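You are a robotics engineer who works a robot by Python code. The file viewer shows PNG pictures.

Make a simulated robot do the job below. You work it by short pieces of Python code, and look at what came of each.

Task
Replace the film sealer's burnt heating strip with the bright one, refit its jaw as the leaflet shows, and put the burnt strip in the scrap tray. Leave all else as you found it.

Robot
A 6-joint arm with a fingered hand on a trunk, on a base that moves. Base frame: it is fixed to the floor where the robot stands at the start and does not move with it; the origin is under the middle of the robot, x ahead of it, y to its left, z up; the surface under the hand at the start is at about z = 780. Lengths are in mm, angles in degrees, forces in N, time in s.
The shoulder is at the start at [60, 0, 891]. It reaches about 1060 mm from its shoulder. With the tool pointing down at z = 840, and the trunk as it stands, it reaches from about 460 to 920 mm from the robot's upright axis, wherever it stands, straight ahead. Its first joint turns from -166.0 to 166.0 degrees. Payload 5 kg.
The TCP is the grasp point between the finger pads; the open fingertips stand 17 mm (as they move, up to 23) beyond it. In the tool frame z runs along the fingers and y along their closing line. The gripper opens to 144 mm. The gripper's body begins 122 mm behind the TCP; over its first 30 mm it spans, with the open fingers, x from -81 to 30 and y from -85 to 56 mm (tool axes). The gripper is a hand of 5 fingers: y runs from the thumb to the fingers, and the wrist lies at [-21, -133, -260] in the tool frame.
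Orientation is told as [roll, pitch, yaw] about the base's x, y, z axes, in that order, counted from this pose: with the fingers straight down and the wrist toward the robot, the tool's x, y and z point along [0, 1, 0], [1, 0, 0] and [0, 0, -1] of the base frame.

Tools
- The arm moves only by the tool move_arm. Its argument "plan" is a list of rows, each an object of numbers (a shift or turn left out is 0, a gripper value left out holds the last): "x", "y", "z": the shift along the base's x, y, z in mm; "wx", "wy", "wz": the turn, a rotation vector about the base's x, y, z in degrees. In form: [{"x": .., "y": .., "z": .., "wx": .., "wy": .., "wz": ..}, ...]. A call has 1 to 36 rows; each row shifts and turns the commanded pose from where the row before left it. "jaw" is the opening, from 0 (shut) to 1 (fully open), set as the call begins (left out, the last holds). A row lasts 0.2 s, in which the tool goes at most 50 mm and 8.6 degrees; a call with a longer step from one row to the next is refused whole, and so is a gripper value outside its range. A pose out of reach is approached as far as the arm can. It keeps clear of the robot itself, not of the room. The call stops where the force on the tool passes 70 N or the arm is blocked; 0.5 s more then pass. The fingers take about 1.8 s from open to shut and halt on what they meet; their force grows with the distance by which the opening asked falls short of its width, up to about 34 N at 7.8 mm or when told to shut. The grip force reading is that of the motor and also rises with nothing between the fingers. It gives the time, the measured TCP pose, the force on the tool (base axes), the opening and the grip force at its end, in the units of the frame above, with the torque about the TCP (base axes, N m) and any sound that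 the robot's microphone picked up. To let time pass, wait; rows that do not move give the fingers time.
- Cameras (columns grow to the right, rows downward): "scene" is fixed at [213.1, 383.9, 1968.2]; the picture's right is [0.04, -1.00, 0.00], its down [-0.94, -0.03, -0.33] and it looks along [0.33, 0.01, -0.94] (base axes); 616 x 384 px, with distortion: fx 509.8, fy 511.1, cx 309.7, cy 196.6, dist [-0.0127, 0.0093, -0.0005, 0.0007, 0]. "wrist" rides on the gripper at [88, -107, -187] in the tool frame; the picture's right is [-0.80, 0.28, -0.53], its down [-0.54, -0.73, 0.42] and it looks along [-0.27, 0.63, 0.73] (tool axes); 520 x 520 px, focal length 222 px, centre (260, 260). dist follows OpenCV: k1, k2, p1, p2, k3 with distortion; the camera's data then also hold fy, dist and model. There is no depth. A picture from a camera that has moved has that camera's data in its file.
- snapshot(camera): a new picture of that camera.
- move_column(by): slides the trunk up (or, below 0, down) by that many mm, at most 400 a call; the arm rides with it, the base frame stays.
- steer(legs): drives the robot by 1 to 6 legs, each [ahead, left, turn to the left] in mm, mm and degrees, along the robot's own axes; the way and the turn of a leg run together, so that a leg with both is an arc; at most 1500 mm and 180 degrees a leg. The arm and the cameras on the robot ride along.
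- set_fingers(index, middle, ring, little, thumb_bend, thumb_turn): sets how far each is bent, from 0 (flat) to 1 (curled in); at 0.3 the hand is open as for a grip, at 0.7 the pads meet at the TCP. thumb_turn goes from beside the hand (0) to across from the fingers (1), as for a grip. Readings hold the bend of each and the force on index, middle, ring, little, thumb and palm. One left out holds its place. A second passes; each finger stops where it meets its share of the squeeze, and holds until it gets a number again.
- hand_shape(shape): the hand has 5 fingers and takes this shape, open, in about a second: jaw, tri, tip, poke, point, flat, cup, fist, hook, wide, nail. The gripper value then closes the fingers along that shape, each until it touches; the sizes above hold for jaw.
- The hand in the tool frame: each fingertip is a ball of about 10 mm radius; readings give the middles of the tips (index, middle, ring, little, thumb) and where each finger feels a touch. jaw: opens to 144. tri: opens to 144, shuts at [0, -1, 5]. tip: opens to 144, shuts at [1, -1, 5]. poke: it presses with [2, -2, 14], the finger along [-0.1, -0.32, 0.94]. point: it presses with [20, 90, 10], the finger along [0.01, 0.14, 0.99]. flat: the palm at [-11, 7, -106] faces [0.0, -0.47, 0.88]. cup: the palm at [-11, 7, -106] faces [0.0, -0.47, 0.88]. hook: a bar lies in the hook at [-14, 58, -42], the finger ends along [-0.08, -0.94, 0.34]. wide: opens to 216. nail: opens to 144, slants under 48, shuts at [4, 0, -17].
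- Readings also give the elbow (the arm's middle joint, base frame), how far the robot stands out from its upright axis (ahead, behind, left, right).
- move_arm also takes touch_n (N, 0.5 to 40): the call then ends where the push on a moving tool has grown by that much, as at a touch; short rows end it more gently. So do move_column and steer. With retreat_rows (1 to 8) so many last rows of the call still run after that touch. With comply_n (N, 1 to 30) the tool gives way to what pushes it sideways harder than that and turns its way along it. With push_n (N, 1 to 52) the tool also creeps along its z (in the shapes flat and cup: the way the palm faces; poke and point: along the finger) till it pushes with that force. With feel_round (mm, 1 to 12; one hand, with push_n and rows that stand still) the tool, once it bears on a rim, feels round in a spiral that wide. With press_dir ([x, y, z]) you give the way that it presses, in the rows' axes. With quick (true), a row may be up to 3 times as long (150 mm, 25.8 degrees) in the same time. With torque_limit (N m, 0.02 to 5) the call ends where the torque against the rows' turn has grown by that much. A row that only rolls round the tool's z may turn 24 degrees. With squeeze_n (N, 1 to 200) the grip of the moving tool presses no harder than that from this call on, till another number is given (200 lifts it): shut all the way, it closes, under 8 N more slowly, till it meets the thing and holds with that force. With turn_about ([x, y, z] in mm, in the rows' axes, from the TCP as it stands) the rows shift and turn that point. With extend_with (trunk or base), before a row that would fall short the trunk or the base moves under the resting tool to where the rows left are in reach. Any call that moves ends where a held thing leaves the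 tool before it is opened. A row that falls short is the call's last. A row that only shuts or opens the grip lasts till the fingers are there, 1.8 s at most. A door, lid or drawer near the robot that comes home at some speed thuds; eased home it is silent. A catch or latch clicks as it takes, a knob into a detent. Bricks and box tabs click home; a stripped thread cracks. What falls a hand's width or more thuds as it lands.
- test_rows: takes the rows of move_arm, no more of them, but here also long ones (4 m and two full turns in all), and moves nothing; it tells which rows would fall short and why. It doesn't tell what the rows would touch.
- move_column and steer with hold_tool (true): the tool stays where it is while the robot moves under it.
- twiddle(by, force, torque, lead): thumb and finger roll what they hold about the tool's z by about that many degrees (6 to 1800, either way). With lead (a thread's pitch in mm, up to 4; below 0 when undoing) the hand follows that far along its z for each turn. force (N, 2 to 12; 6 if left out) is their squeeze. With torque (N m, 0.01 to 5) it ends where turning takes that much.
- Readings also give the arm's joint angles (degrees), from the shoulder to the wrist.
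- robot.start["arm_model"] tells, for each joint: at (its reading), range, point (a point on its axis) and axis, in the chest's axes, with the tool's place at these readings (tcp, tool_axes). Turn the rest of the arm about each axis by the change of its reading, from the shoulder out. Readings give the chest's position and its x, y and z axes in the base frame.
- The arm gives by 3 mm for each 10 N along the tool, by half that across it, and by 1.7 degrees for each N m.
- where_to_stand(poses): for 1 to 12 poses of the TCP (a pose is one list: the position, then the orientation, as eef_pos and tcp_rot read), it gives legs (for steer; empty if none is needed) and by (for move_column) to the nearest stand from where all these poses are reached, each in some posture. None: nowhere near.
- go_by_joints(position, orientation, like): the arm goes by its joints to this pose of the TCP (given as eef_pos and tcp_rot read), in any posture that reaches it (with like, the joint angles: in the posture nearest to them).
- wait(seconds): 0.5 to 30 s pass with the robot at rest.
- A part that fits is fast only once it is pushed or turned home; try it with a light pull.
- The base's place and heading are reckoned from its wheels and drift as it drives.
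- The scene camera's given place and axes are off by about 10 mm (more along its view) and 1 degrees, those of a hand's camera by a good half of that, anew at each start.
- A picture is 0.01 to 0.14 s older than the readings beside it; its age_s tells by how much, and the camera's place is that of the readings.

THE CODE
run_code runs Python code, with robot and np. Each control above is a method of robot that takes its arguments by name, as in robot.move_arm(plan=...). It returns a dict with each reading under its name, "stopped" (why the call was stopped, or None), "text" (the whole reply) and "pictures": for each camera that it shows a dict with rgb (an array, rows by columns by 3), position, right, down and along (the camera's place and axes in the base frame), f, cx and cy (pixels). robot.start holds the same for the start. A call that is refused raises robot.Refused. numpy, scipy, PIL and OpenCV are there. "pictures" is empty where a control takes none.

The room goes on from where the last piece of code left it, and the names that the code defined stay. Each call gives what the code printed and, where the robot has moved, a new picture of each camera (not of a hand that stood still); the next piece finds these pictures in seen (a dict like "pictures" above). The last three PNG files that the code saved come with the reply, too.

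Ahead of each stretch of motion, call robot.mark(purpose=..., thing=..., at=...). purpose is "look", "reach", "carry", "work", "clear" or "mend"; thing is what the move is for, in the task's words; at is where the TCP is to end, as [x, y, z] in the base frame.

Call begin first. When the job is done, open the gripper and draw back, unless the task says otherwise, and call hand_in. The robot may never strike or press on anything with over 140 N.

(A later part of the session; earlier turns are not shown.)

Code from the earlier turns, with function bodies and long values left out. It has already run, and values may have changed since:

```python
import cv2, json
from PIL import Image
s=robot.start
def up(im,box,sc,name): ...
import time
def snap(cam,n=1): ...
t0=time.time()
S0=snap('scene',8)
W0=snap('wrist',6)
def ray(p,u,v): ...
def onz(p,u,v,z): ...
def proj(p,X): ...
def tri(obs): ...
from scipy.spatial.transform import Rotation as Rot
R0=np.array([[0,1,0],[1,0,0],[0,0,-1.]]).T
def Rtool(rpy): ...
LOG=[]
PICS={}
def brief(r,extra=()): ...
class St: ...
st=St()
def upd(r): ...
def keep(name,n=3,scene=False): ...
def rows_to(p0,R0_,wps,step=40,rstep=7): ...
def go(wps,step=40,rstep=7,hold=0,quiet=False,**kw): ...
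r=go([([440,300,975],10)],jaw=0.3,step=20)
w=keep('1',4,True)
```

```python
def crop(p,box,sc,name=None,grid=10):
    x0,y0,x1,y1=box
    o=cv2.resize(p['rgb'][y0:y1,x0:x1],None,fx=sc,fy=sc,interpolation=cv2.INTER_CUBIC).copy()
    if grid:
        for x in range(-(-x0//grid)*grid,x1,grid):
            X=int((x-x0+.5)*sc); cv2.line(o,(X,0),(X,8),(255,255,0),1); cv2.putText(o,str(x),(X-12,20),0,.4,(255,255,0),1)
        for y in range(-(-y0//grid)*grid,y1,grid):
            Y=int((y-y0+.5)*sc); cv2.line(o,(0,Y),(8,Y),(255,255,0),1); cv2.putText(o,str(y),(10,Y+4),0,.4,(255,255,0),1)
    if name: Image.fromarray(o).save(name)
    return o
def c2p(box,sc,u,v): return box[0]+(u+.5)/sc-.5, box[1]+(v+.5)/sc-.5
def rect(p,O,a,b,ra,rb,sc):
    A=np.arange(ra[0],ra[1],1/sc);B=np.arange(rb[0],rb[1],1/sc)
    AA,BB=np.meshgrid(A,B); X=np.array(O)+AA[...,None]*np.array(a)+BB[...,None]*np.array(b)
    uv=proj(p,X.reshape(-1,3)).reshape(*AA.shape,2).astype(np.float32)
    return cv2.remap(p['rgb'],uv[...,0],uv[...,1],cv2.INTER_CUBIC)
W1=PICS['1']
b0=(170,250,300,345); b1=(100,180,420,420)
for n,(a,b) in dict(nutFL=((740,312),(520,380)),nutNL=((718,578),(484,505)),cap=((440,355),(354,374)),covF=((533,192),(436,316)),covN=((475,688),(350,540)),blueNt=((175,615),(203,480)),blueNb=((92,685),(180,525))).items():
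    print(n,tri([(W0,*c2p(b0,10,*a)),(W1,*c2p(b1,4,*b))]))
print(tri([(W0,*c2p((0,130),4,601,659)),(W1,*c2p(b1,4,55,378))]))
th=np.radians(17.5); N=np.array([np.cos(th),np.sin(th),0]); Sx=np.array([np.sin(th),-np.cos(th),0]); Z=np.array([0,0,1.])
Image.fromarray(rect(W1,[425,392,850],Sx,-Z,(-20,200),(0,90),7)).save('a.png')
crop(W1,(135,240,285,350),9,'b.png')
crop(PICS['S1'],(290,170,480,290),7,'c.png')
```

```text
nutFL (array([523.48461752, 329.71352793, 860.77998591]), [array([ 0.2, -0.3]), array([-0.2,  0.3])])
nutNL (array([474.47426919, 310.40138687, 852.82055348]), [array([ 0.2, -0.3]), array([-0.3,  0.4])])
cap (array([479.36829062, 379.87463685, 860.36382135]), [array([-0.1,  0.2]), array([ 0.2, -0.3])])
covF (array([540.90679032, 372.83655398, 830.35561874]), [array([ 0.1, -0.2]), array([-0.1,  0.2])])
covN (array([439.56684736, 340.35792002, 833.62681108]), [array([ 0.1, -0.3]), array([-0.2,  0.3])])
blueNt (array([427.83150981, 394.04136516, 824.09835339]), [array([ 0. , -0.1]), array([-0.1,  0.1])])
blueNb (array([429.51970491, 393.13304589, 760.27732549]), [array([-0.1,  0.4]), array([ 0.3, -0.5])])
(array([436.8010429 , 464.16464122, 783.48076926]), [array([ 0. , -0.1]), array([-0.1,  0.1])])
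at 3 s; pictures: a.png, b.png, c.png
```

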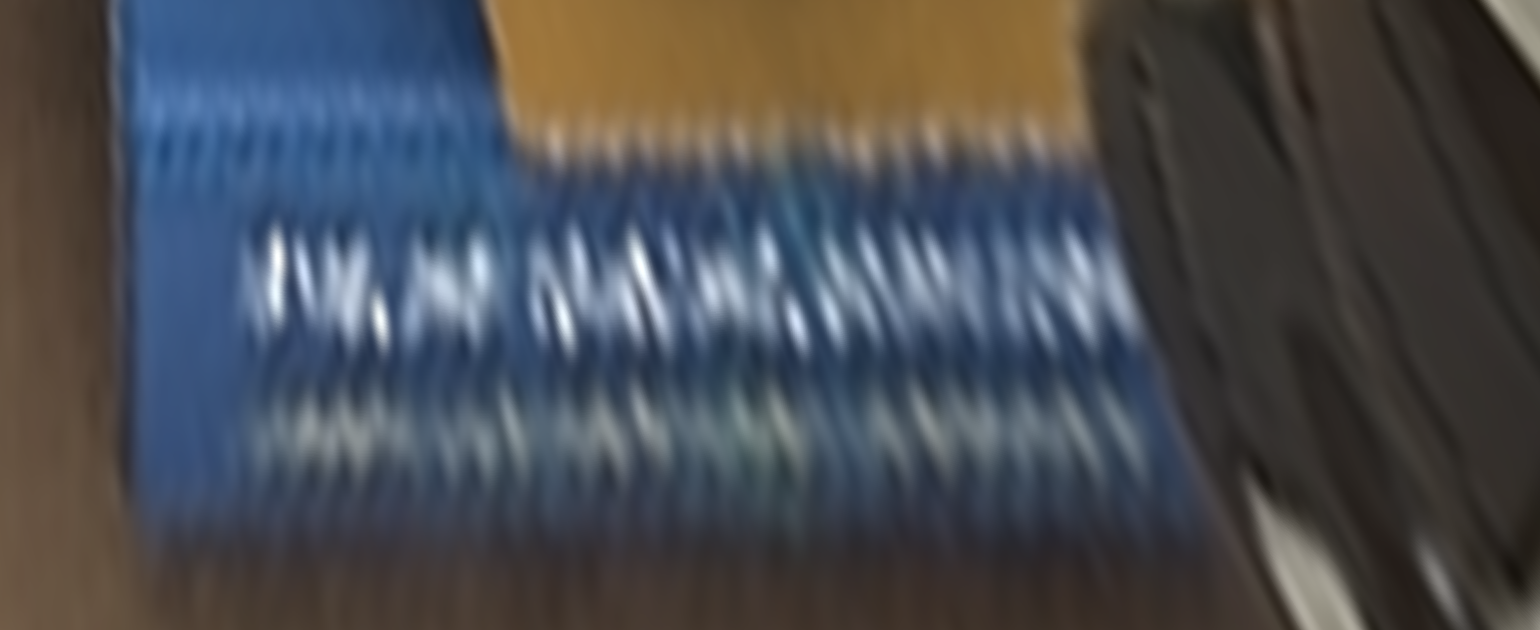

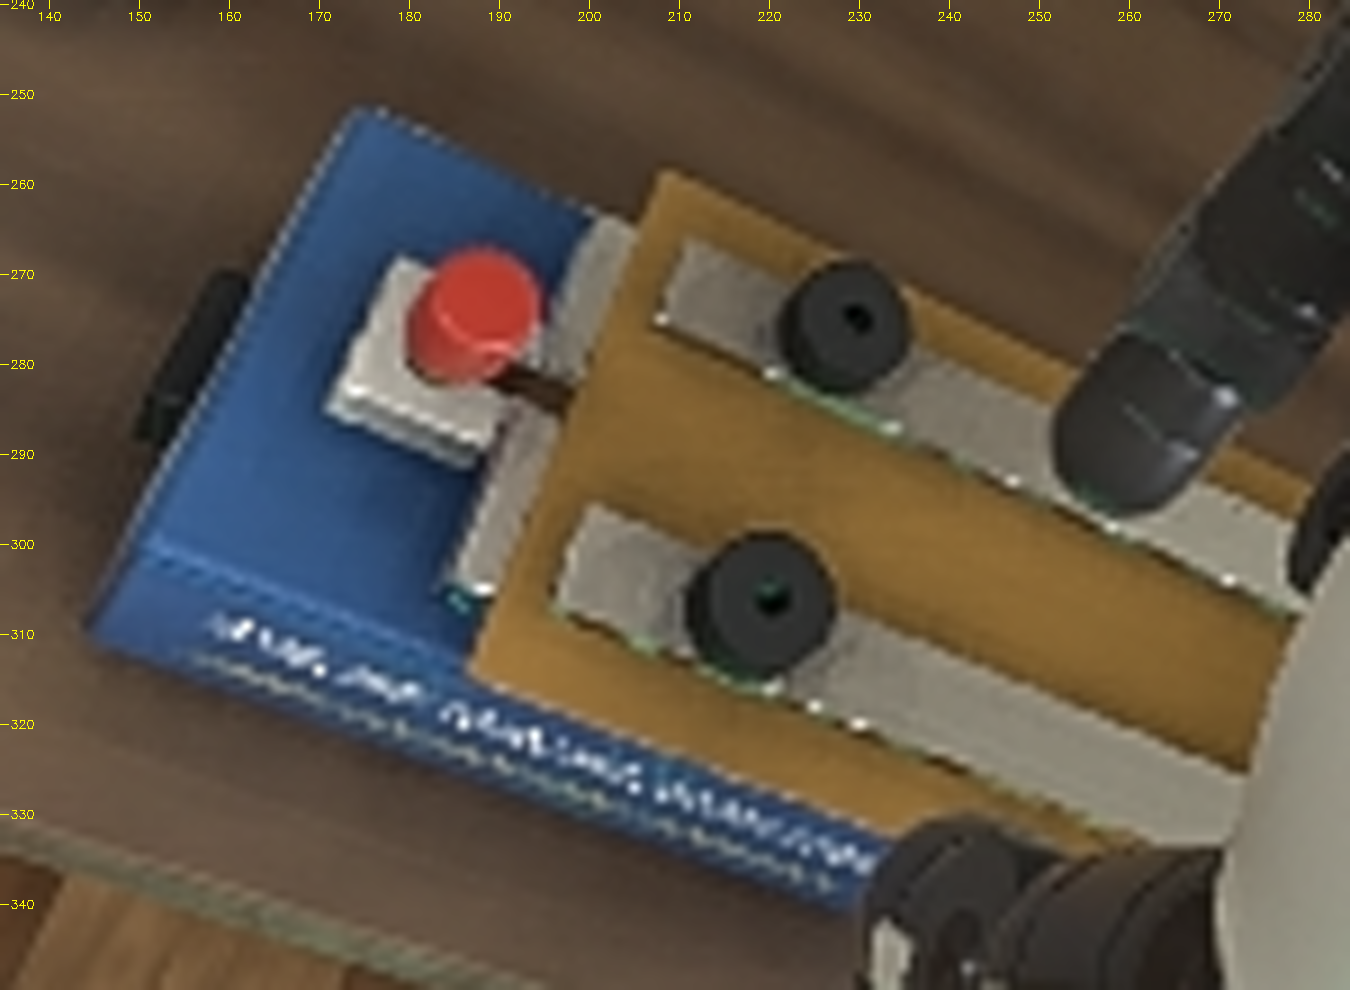

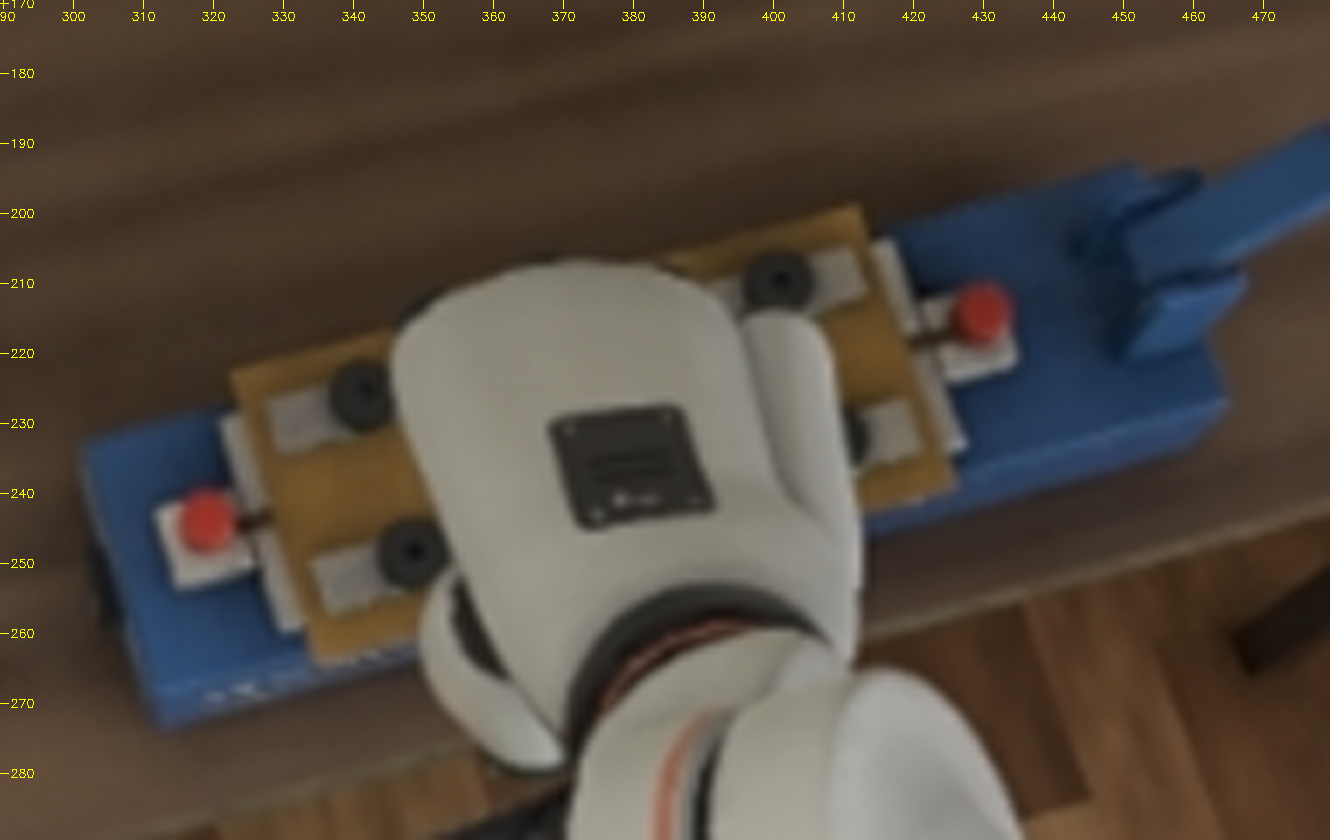

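```python
r=go([([466,311,898],17.5)],jaw=0.27,step=22)
w=keep('2',5,True)
crop(w,(120,220,330,380),7,'a.png')
Image.fromarray(rect(w,[425,392,850],Sx,-Z,(-20,200),(0,90),7)).save('b.png')
print(r['fingertips'])
```

```text
{'stopped': None, 't': 4.3, 'eef_pos': [465.6, 307.6, 897.9], 'tcp_rot': [-0.1, 0.1, 17.3], 'wrist_force': [0.4, 0.6, 0.7], 'moment': [0.01, -0.01, 0.0], 'opening': 38.6, 'finger_force': 0.1, 'finger forces': [0.0, 0.0, 0.0, 0.0, 0.1, 0.1]}
   + joints allow a turn about the tool's z of [140.0, -130.0]
[[0.1, 30.5, 5.4], [-11.5, -6.4, -67.0], [-34.6, -9.2, -79.2], [-50.9, -12.0, -87.6], [0.5, -30.1, 4.1]]
at 4 s; pictures: scene, wrist, a.png, b.png
```

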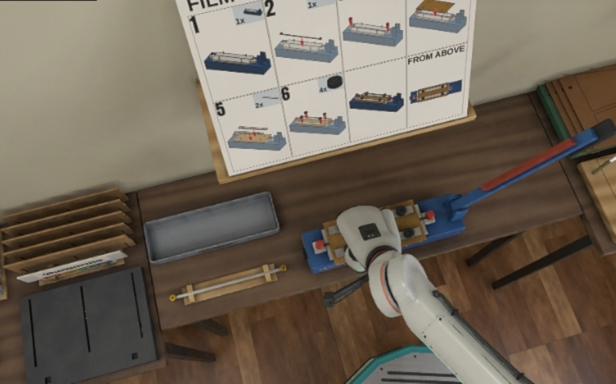

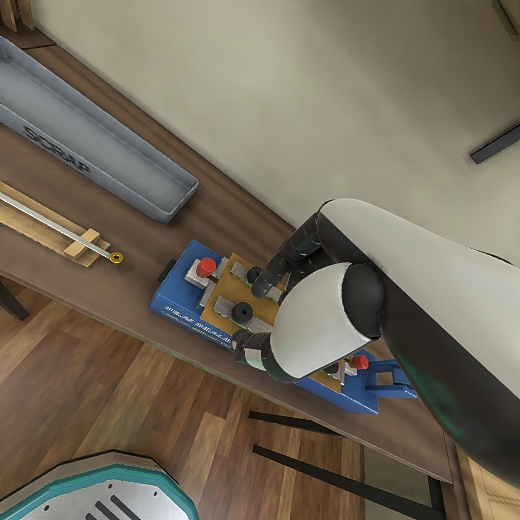

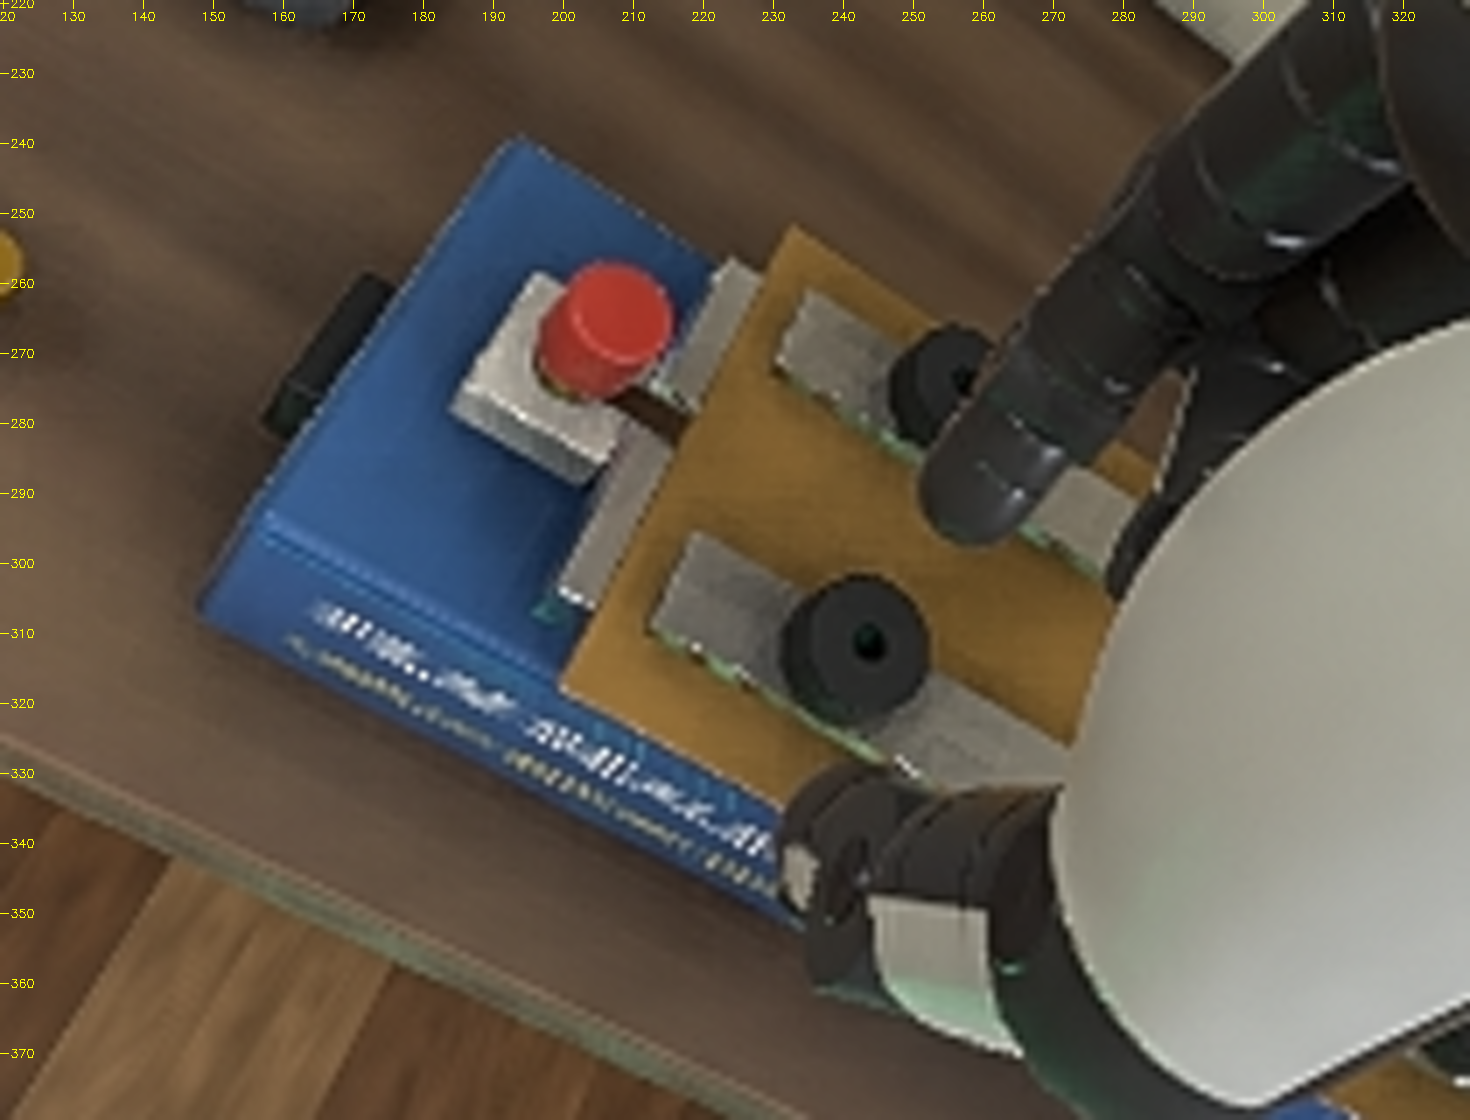

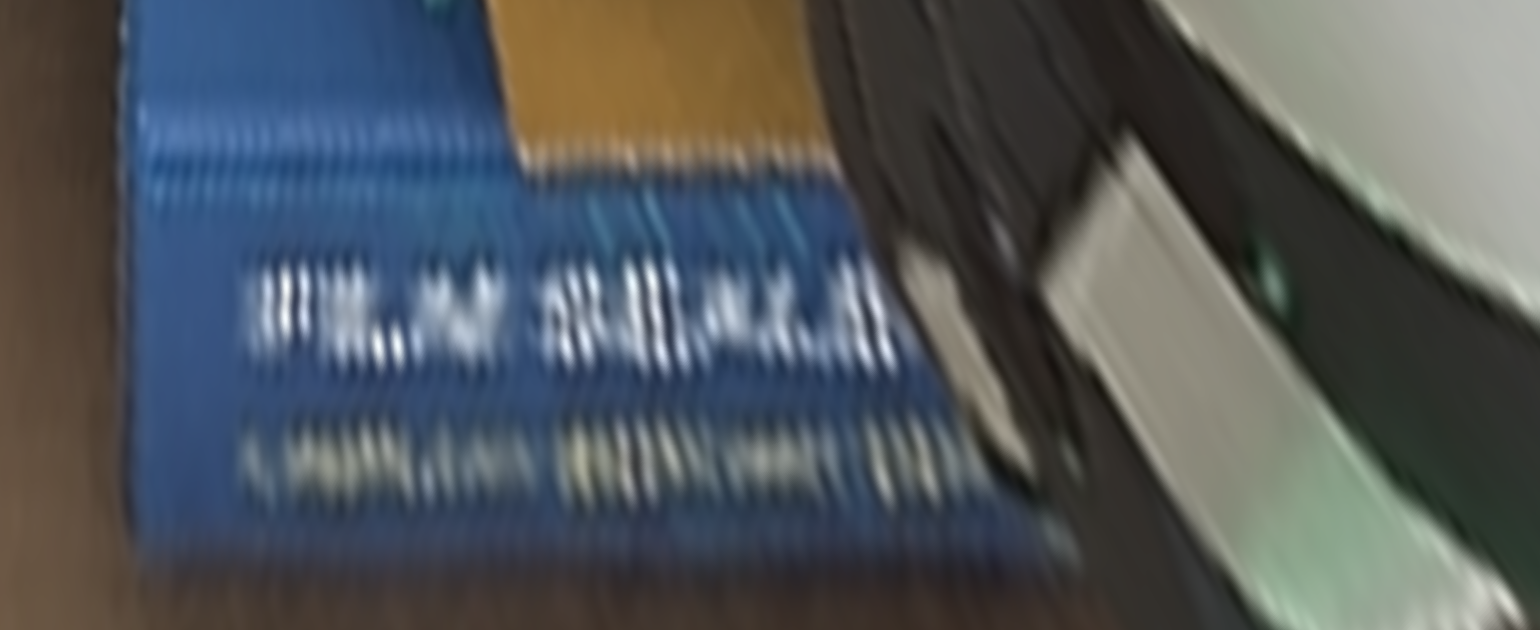

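```python
r=robot.snapshot(camera='wrist'); print(r['text'])
def mount(p):
    R=Rtool(p['rot']); return (R.T@(p['position']-p['tcp'])).round(2), (R.T@np.array([p['right'],p['down'],p['along']]).T).T.round(4)
for k in '012': print(k,PICS[k]['position'],mount(PICS[k]))
W2=PICS['2']
print(proj(W2,W2['tcp']+W2['tips']@Rtool(W2['rot']).T))
def mosaic(items,name,half=14,sc=10,cols=5):
    tiles=[]
    for lab,p,u,v in items:
        M=np.array([[1/sc,0,u-half],[0,1/sc,v-half]])
        t=cv2.warpAffine(p['rgb'],M,(2*half*sc,2*half*sc),flags=cv2.INTER_CUBIC|cv2.WARP_INVERSE_MAP)
        t=(255*(t/255.)**0.7).astype(np.uint8)
        c=half*sc
        for a,b in (((c-14,c),(c-4,c)),((c+4,c),(c+14,c)),((c,c-14),(c,c-4)),((c,c+4),(c,c+14))): cv2.line(t,a,b,(0,255,0),1)
        cv2.putText(t,f'{lab} {u:.1f},{v:.1f}',(3,14),0,.45,(255,255,0),1); t[-1]=255;t[:,-1]=255
        tiles.append(t)
    while len(tiles)%cols: tiles.append(np.zeros_like(tiles[0]))
    Image.fromarray(np.vstack([np.hstack(tiles[i:i+cols]) for i in range(0,len(tiles),cols)])).save(name)
OBS={}
def ob(pic,**kw):
    for k,v in kw.items(): OBS.setdefault(k,{})[pic]=v
ob('0',nFL=(243.6,280.8),nNL=(241.4,307.3),capL=(213.5,285.1),covFL=(222.9,268.8),covNL=(217.0,318.3),eyeR=(149.9,294.4),barNLa=(223.4,301.5),barFLa=(226.6,275.4),blueNLb=(178.7,318.2))
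ob('1',nFL=(229.7,274.7),nNL=(220.3,305.9),capL=(188.4,273.1),covFL=(208.3,258.3),covNL=(186.6,314.0),eyeR=(113.4,274.1),barNLa=(200.4,295.4),barFLa=(210.8,265.9),blueNLb=(144.1,309.8))
ob('2',nNL=(243.7,311.1),capL=(208.1,264.5),covFL=(232.9,251.4),covNL=(199.3,318.0),eyeR=(116.3,257.3),barNLa=(218.4,295.1),barFLa=(235.0,260.7),blueNLb=(147.8,306.8),capR=(363,361))
ob('S1',nFL=(341.7,225.2),nNL=(348.6,248.2),capL=(319.0,243.4),covFL=(322.1,222.4),covNL=(334.4,264.6),eyeR=(283,267.7),capR=(430.3,213.6),covFR=(412.3,198.6),covNR=(426.3,239.3),nFR=(401,209.3),eyeL=(172,297.3))
def showobs(pics,name,**kw):
    mosaic([(k+'/'+q,PICS[q],*v[q]) for q in pics for k,v in OBS.items() if q in v],name,**kw)
showobs(['0','1'],'a.png',half=12,sc=10,cols=6); showobs(['2','S1'],'b.png',half=12,sc=10,cols=6)
```

```text
taken
0 [ 283.1  446.1 1224.2] (array([  89. , -107.3, -187.2]), array([[-0.7961,  0.2848, -0.5339],
       [-0.5425, -0.7269,  0.4211],
       [-0.2681,  0.6249,  0.7331]]))
1 [ 319.4  366.4 1165. ] (array([  87.98, -105.93, -187.12]), array([[-0.796 ,  0.2827, -0.5353],
       [-0.5412, -0.7286,  0.42  ],
       [-0.2713,  0.624 ,  0.7328]]))
2 [ 338.1  359.9 1084. ] (array([  87.52, -106.5 , -186.07]), array([[-0.7968,  0.2859, -0.5323],
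       [-0.543 , -0.7253,  0.4232],
       [-0.2651,  0.6264,  0.7332]]))
[[266.134805   285.87684076]
 [315.47476296 299.65486806]
 [348.04954009 312.85322264]
 [371.88564784 323.63737742]
 [249.42388384 336.15146012]]
at 4 s; pictures: a.png, b.png
```

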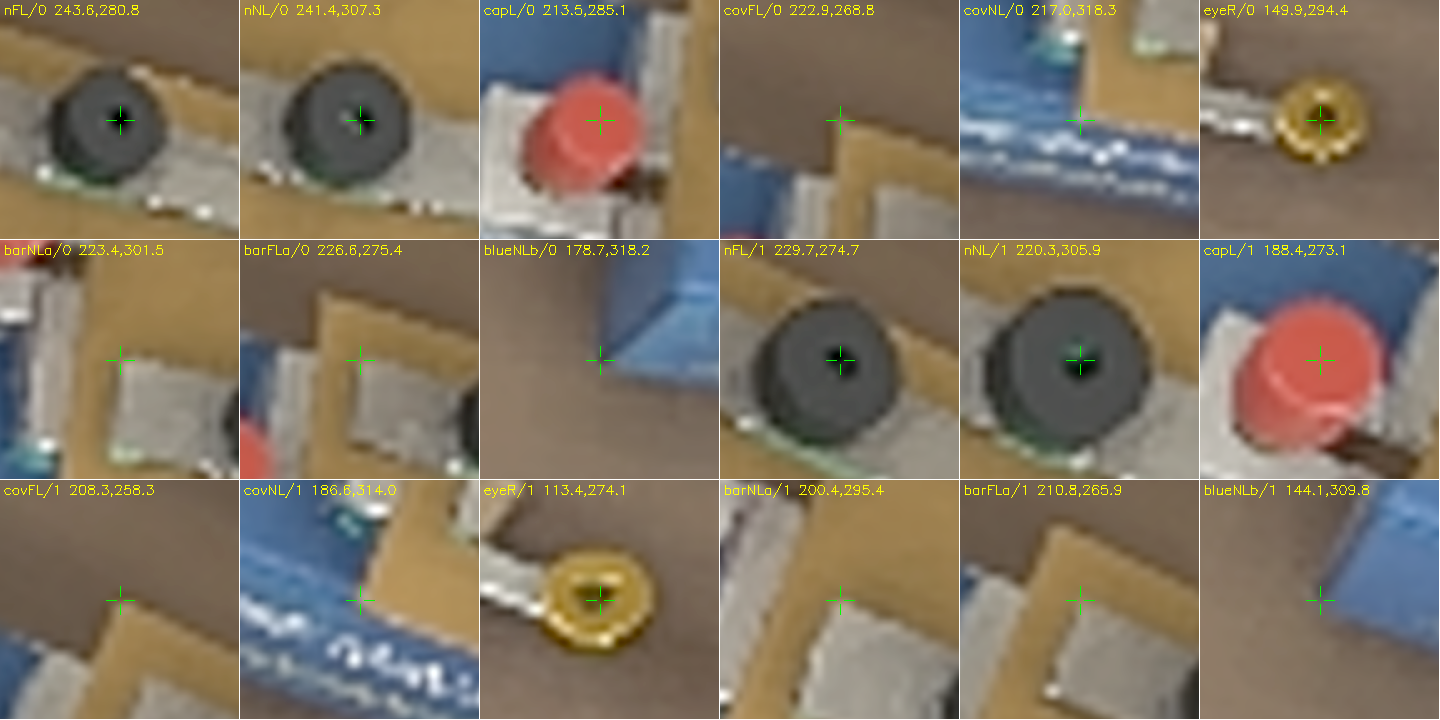

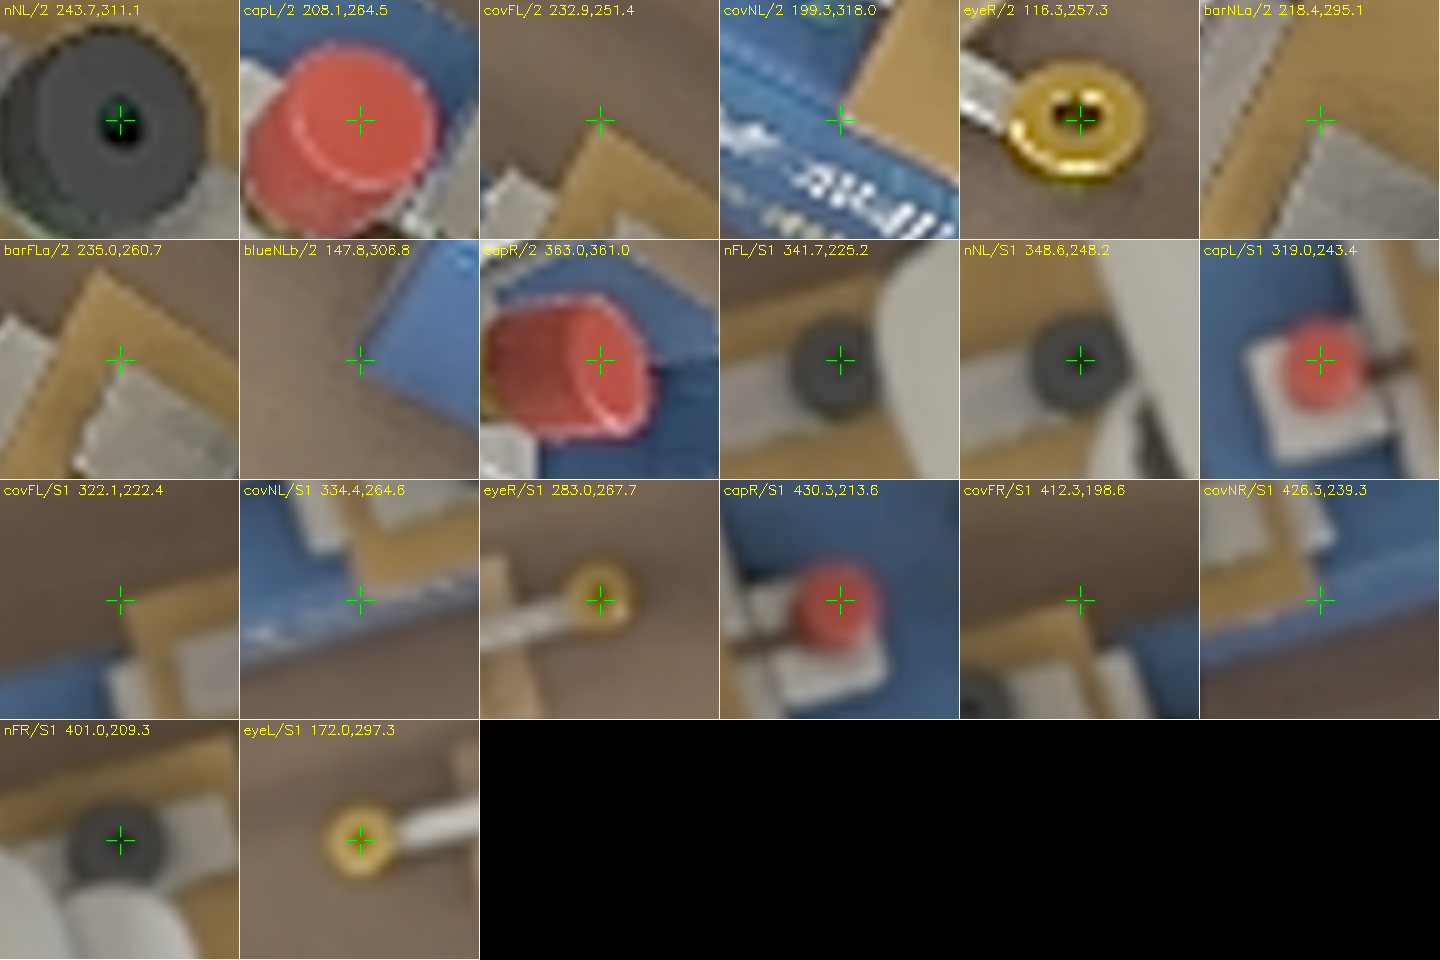

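```python
from scipy.optimize import least_squares
ob('0',nFL=(243.6,280.8),nNL=(241.3,307.2),capL=(213.4,285.0),covFL=(222.9,268.8),covNL=(216.9,318.4),eyeR=(149.9,294.2))
ob('1',nFL=(229.9,274.8),nNL=(220.3,305.9),capL=(188.5,273.1),covFL=(208.4,258.3),covNL=(186.5,314.0),eyeR=(113.2,273.8),barNLa=(200.3,295.4))
ob('2',nNL=(243.8,311.1),capL=(208.2,264.2),eyeR=(116.0,256.9),capR=(363.9,361.4),barNLa=(218.5,295.1))
ob('S1',capL=(319.2,243.5),eyeR=(282.8,267.6),capR=(430.1,213.7),nFR=(400.8,209.5),eyeL=(172.1,297.3),covNL=(334.5,264.5))
ob('S1',shelfR=(170+1530/5-.4,585/5-.4),leafRB=(170+1486/5-.4,580/5-.4),g1=(170+1183/5-.4,640/5-.4),g2=(170+903/5-.4,712/5-.4),g3=(170+610/5-.4,785/5-.4))
ob('0',shelfR=(300+1047/6-.4,1337/6-.4),leafRB=(300+1047/6-.4,1290/6-.4),g1=(300+866/6-.4,1060/6-.4),g2=(300+603/6-.4,797/6-.4),g3=(300+215/6-.4,410/6-.4))
del OBS['blueNLb']
TIP=[('2',0,(258.9,290.0)),('1',0,(259.6,288.6))]
MOUNT=np.array([88,-106.7,-186.9])
CAL=dict(w=np.zeros(6),s=np.zeros(6),pp={})
def corr(p,d,e=None):
    A=np.array([p['right'],p['down'],p['along']]).T
    U,_,V=np.linalg.svd(A);A=U@V
    q=dict(p); pos=np.array(p['position'])+A@d[:3]; A2=A@Rot.from_rotvec(d[3:6],degrees=True).as_matrix()
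    if e is not None:
        dR=Rot.from_rotvec(e[3:],degrees=True).as_matrix(); c=p['tcp']
        pos=c+dR@(pos-c)+e[:3]; A2=dR@A2
    q.update(position=pos,right=A2[:,0],down=A2[:,1],along=A2[:,2]); return q
def cam(k):
    p=PICS[k]
    return corr(p,CAL['s']) if k[0]=='S' else corr(p,CAL['w'],CAL['pp'].get(k))
AX=np.mean([mount(PICS[k])[1] for k in '012'],0)  # rows: right, down, along in tool frame
def toolcam():
    return corr(dict(position=MOUNT,right=AX[0],down=AX[1],along=AX[2],f=221.5,cx=260.,cy=260.),CAL['w'])
PT={}
def BA(extra=None,verbose=True,sig={}):
    names=[k for k,v in OBS.items() if len(v)>=2]
    pics=sorted({q for k in names for q in OBS[k] if q[0]!='S'})
    x0=np.r_[CAL['w'],CAL['s'],np.zeros(6*len(pics)),np.concatenate([tri([(cam(q),*uv) for q,uv in OBS[k].items()])[0] for k in names])]
    def un(x):
        CAL['w']=x[:6].copy();CAL['s']=x[6:12].copy()
        for i,q in enumerate(pics): CAL['pp'][q]=x[12+6*i:18+6*i].copy()
        for i,k in enumerate(names): PT[k]=x[12+6*len(pics)+3*i:][:3].copy()
    def f(x):
        un(x); C={q:cam(q) for q in {q for k in names for q in OBS[k]}}
        res=[x[:3]/4,x[3:6]/.5,x[6:9]/8,x[9:12]/.8]
        for q in pics: res+=[CAL['pp'][q][:3]/.5,CAL['pp'][q][3:]/.1]
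        for k in names:
            for q,uv in OBS[k].items(): res.append((proj(C[q],PT[k])[0]-uv)/sig.get(k,.3))
        T=toolcam()
        for q,i,uv in TIP: res.append((proj(T,PICS[q]['tips'][i])[0]-uv)/1.0)
        res.append(np.array([PT['nFL'][2]-PT['nNL'][2],PT['covFL'][2]-PT['covNL'][2],PT['capL'][2]-PT['capR'][2],PT['barNLa'][2]-PT['barFLa'][2]])/.3)
        if extra: res.append(np.array(extra()))
        return np.concatenate(res)
    o=least_squares(f,x0,loss='soft_l1',f_scale=2); un(o.x)
    cov=np.linalg.inv(o.jac.T@o.jac); sd=np.sqrt(np.diag(cov))
    if verbose:
        print('cost',o.cost,'w',CAL['w'].round(2),sd[:6].round(2),'s',CAL['s'].round(2))
        for q in pics: print(q,CAL['pp'][q].round(2))
        for i,k in enumerate(names): print(k,PT[k].round(1),'sn',(PT[k]@Sx).round(1),(PT[k]@N).round(1),sd[12+6*len(pics)+3*i:][:3].round(1),{q:(proj(cam(q),PT[k])[0]-uv).round(1).tolist() for q,uv in OBS[k].items()})
        print([(proj(toolcam(),PICS[q]['tips'][i])[0]-uv).round(1) for q,i,uv in TIP])
BA(sig=dict(shelfR=1,leafRB=1,g1=.6,g2=.6,g3=.6))
```

```text
cost 14.041724387942246 w [ 6.52 -2.75  3.08  0.22  0.15  0.02] [1.25 1.61 3.25 0.27 0.25 0.36] s [-0.09 -0.78 -3.96 -0.16 -0.16 -0.03]
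0 [ 0.21 -0.3   0.08 -0.06 -0.05 -0.01]
1 [-0.78  0.35 -0.05  0.06  0.05  0.01]
2 [ 0.46 -0.04 -0.05 -0.01  0.01  0.  ]
nFL [526.6 326.9 870.9] sn -153.5 600.5 [2.7 1.2 3.7] {'0': [-0.1, -0.1], '1': [0.1, 0.1], 'S1': [-0.1, 0.0]}
nNL [474.5 310.7 870.9] sn -153.6 546.0 [2.5 1.2 3.7] {'0': [0.1, -0.0], '1': [0.0, -0.1], '2': [-0.0, 0.0], 'S1': [-0.0, 0.0]}
capL [482.4 376.3 871.6] sn -213.8 573.2 [2.5 1.1 3.5] {'0': [-0.2, 0.6], '1': [0.2, -0.2], '2': [0.1, -0.1], 'S1': [-0.2, 0.1]}
covFL [537.  370.5 851.7] sn -191.9 623.6 [2.7 1.2 3.6] {'0': [0.2, 0.1], '1': [0.0, -0.2], '2': [-0.2, 0.1], 'S1': [0.1, 0.0]}
covNL [441.  339.6 851.7] sn -191.3 522.8 [2.2 1.3 3.6] {'0': [-0.1, -0.2], '1': [-0.2, 0.6], '2': [0.1, -0.3], 'S1': [0.3, -0.0]}
eyeR [439.5 458.1 802.5] sn -304.7 556.9 [2.3 1.5 3.7] {'0': [0.2, 0.1], '1': [-0.1, -0.1], '2': [-0.0, 0.1], 'S1': [-0.1, -0.1]}
barNLa [474.1 342.3 855.6] sn -183.9 555.1 [2.5 1.2 3.9] {'0': [0.2, -0.2], '1': [-0.5, 0.1], '2': [0.2, 0.0]}
barFLa [525.9 359.1 855.6] sn -184.3 609.6 [2.9 1.1 3.9] {'0': [-0.0, -0.1], '1': [0.0, -0.0], '2': [-0.0, 0.1]}
capR [560.7 127.9 871.6] sn 46.6 573.2 [3.3 2.1 3.5] {'2': [-0.0, -0.0], 'S1': [0.1, -0.0]}
shelfR [ 643.6  113.7 1178.4] sn 85.1 648.0 [4.4 3.4 3.4] {'S1': [-0.2, -0.2], '0': [0.1, 0.3]}
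leafRB [ 641.1  130.8 1185. ] sn 68.0 650.7 [4.3 3.3 3.3] {'S1': [-0.1, -0.1], '0': [0.0, 0.1]}
g1 [ 610.6  236.9 1191.7] sn -42.3 653.6 [3.5 2.5 2.9] {'S1': [0.1, 0.1], '0': [-0.0, -0.1]}
g2 [ 580.5  332.1 1191.9] sn -142.2 653.5 [3.3 2.1 2.8] {'S1': [-0.2, -0.1], '0': [0.1, 0.1]}
g3 [ 550.   428.4 1192. ] sn -243.2 653.4 [3.2 1.8 2.7] {'S1': [0.3, 0.0], '0': [-0.1, -0.1]}
[array([ 0.4, -0.7]), array([-0.1,  0.5])]
at 4 s; pictures: none, as the robot has not moved
```

```python
def P(s_,n_,z_): return s_*Sx+n_*N+z_*Z
def L(X): X=np.array(X,float); return np.array([X@Sx,X@N,X[2]])
def circ(c,r,n=40): 
    a=np.linspace(0,2*np.pi,n); return np.array([P(c[0]+r*np.cos(t),c[1]+r*np.sin(t),c[2]) for t in a])
def rectL(s0,s1,n0,n1,z): return np.array([P(s0,n0,z),P(s1,n0,z),P(s1,n1,z),P(s0,n1,z),P(s0,n0,z)])
def overlay(k,box,sc,curves,name=None,gam=.75,col=(0,255,0)):
    p=cam(k); o=crop(p,box,sc); o=(255*(o/255.)**gam).astype(np.uint8)
    for c in curves:
        uv=(proj(p,c)-box[:2]+.5)*sc-.5
        if len(uv)==1: cv2.drawMarker(o,tuple(int(round(x)) for x in uv[0]),col,cv2.MARKER_CROSS,9,1)
        else: cv2.polylines(o,[np.round(uv*16).astype(np.int32)],False,col,1,cv2.LINE_AA,4)
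    if name: Image.fromarray(o).save(name)
    return o
cs=[]
for n_ in (546,600.5):
    cs+=[circ((-153.6,n_,870.9),11),circ((-153.6,n_,856),11),rectL(-184,17,n_-9,n_+9,855.6)]
for s_ in (-213.8,46.6): cs+=[circ((s_,573.2,871.6),9),circ((s_,573.2,853),9)]
cs+=[rectL(-191.6,24.4,522.8,623.6,851.7)]
overlay('2',(175,240,290,335),12,cs,'a.png'); overlay('S1',(300,185,445,275),10,cs,'b.png'); overlay('2',(290,330,420,420),10,cs,'c.png')
```

```text
at 4 s; pictures: a.png, b.png, c.png
```

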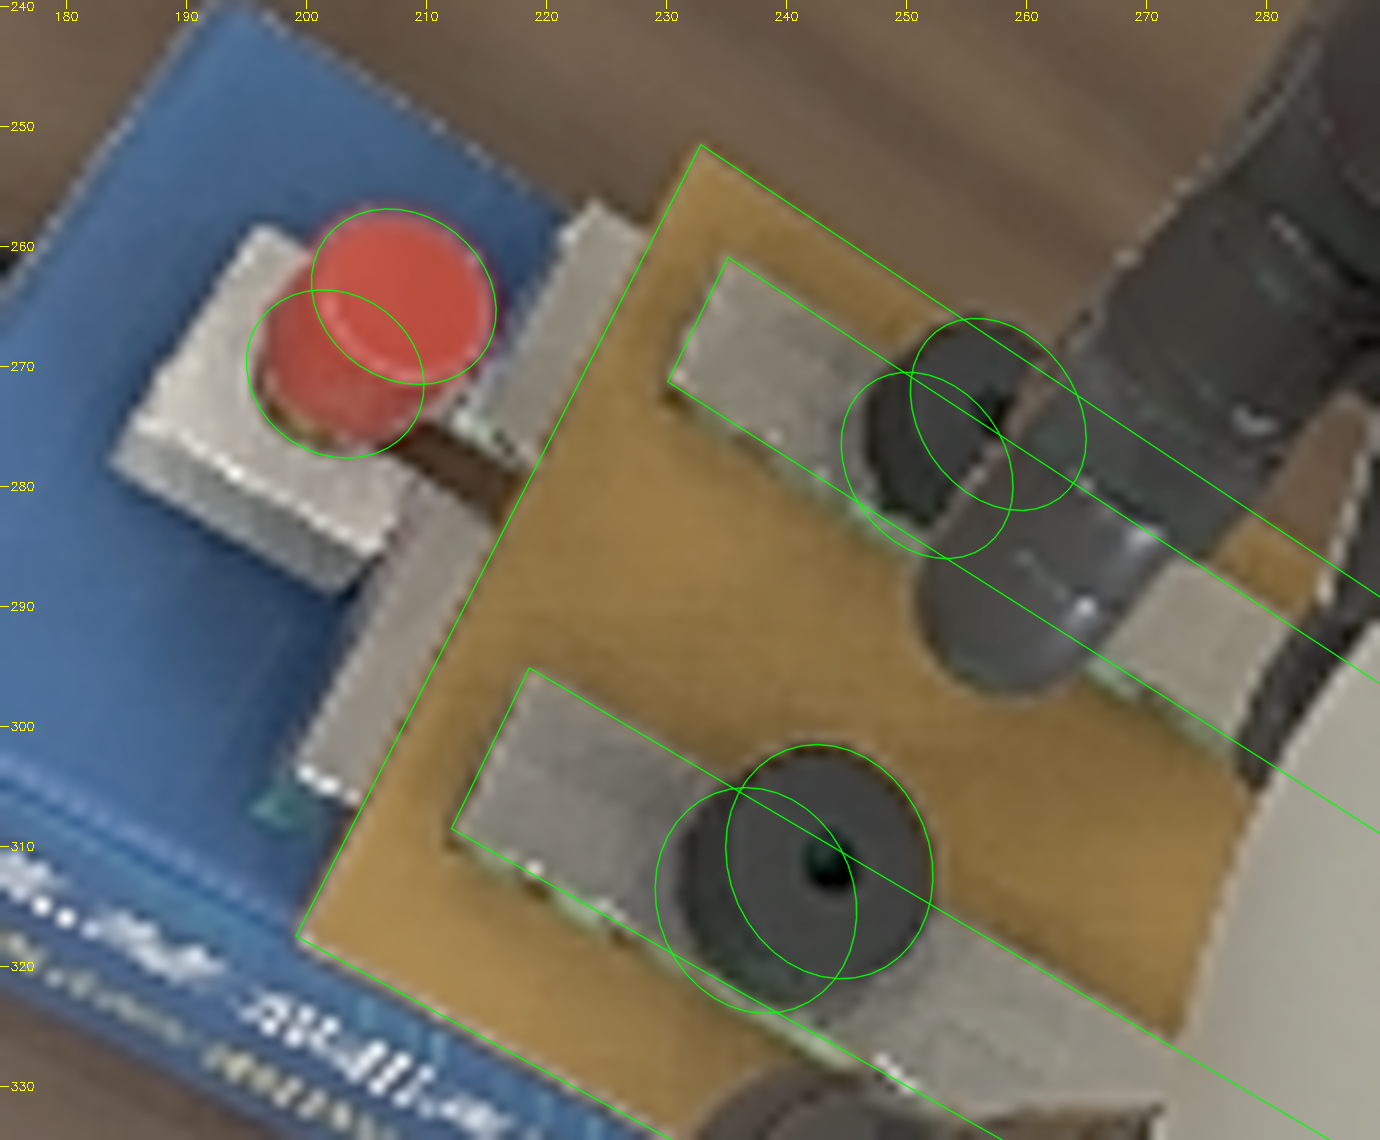

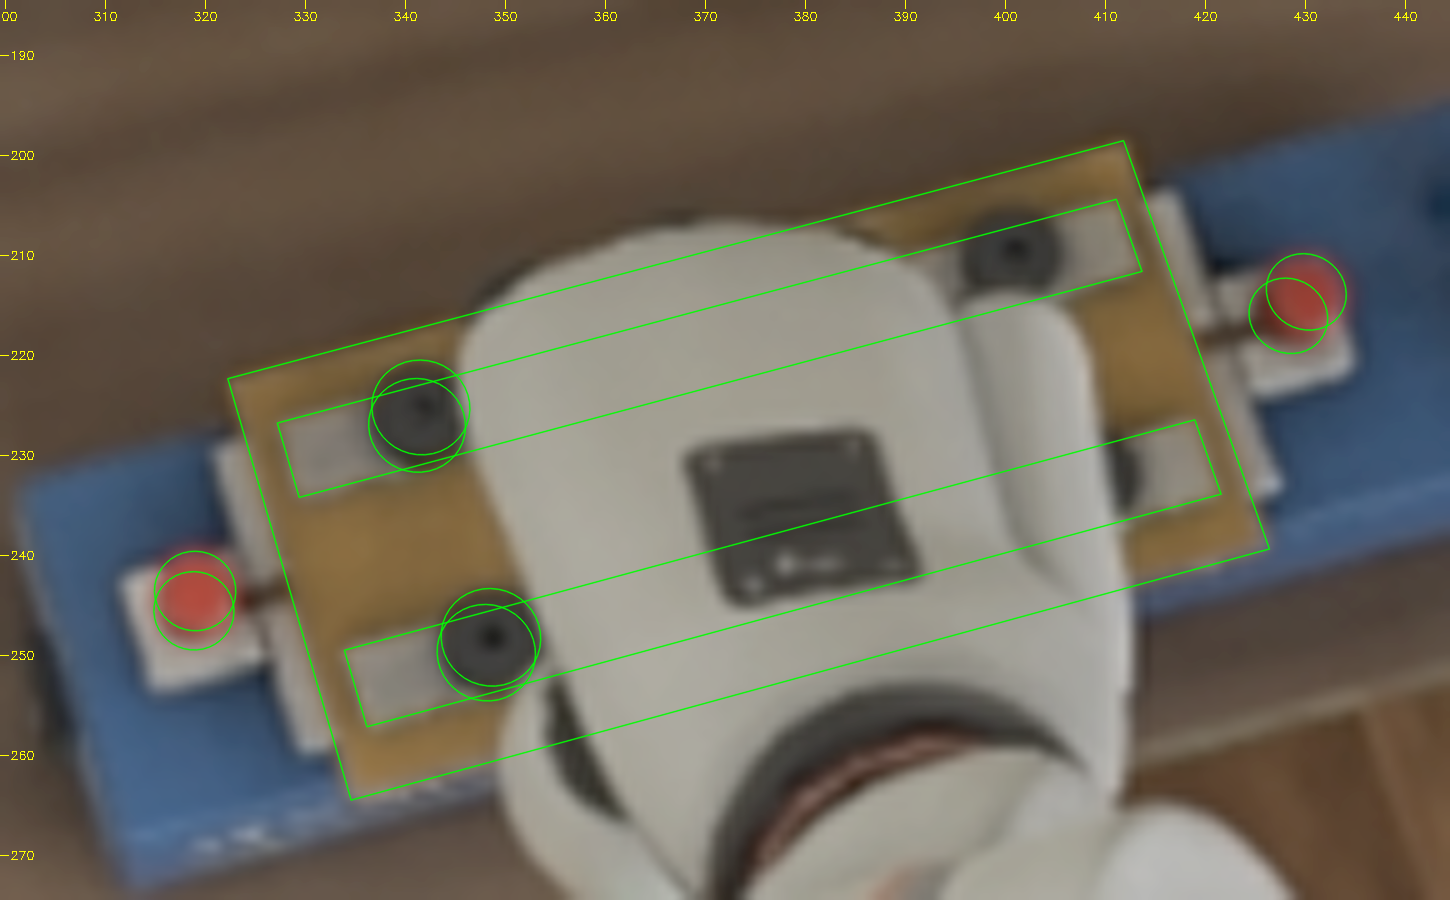

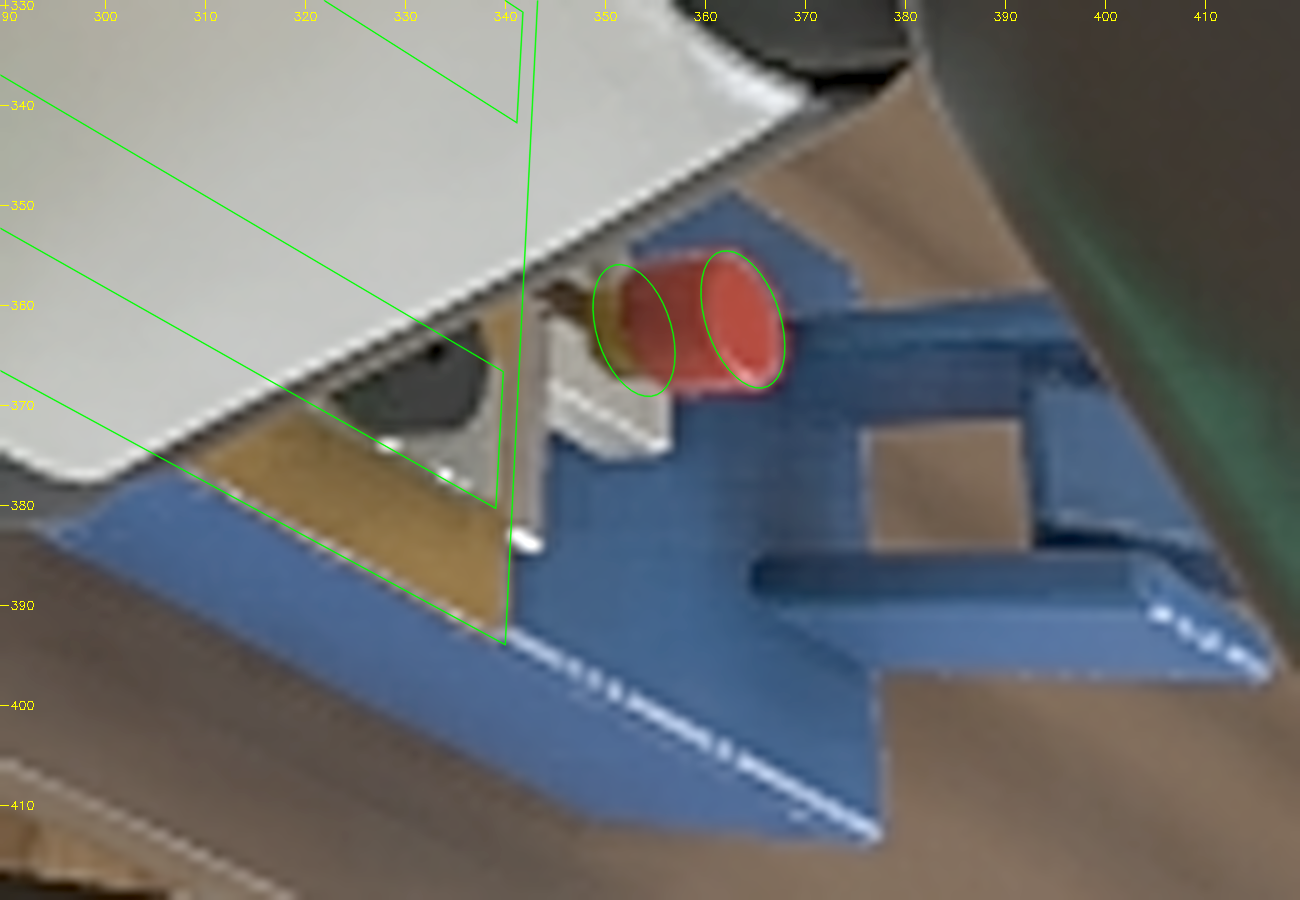

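```python
def meas(): return np.array(st.r['eef_pos'],float)
def sync():
    st.p=meas(); st.R=Rtool(st.r['tcp_rot'])
sync()
r=go([(P(-153.6,546,882),17.5)],jaw=0.22,step=12)
print(L(meas()).round(1), r['fingertips'])
w=keep('3',3)
print(mount(w)[0])
overlay('3',(190,250,300,360),10,cs,'a.png');
```

```text
{'stopped': None, 't': 5.2, 'eef_pos': [474.1, 313.1, 883.0], 'tcp_rot': [0.0, 0.1, 17.3], 'wrist_force': [0.0, 0.2, 1.5], 'moment': [-0.02, 0.04, -0.03], 'opening': 28.8, 'finger_force': 0.0, 'finger forces': [0.0, 0.0, 0.1, 0.0, 0.5, 0.0]}
   + touch [None, None, None, None, [-1.8, -13.9, 10.2]]
   + joints allow a turn about the tool's z of [140.0, -130.0]
[-156.   546.3  883. ] [[1.0, 17.4, 4.5], [-12.7, -5.9, -68.3], [-35.6, -9.6, -80.3], [-51.9, -11.1, -89.1], [1.4, -21.9, 2.7]]
[  88.28 -107.21 -187.21]
at 5 s; pictures: scene, wrist, a.png
```

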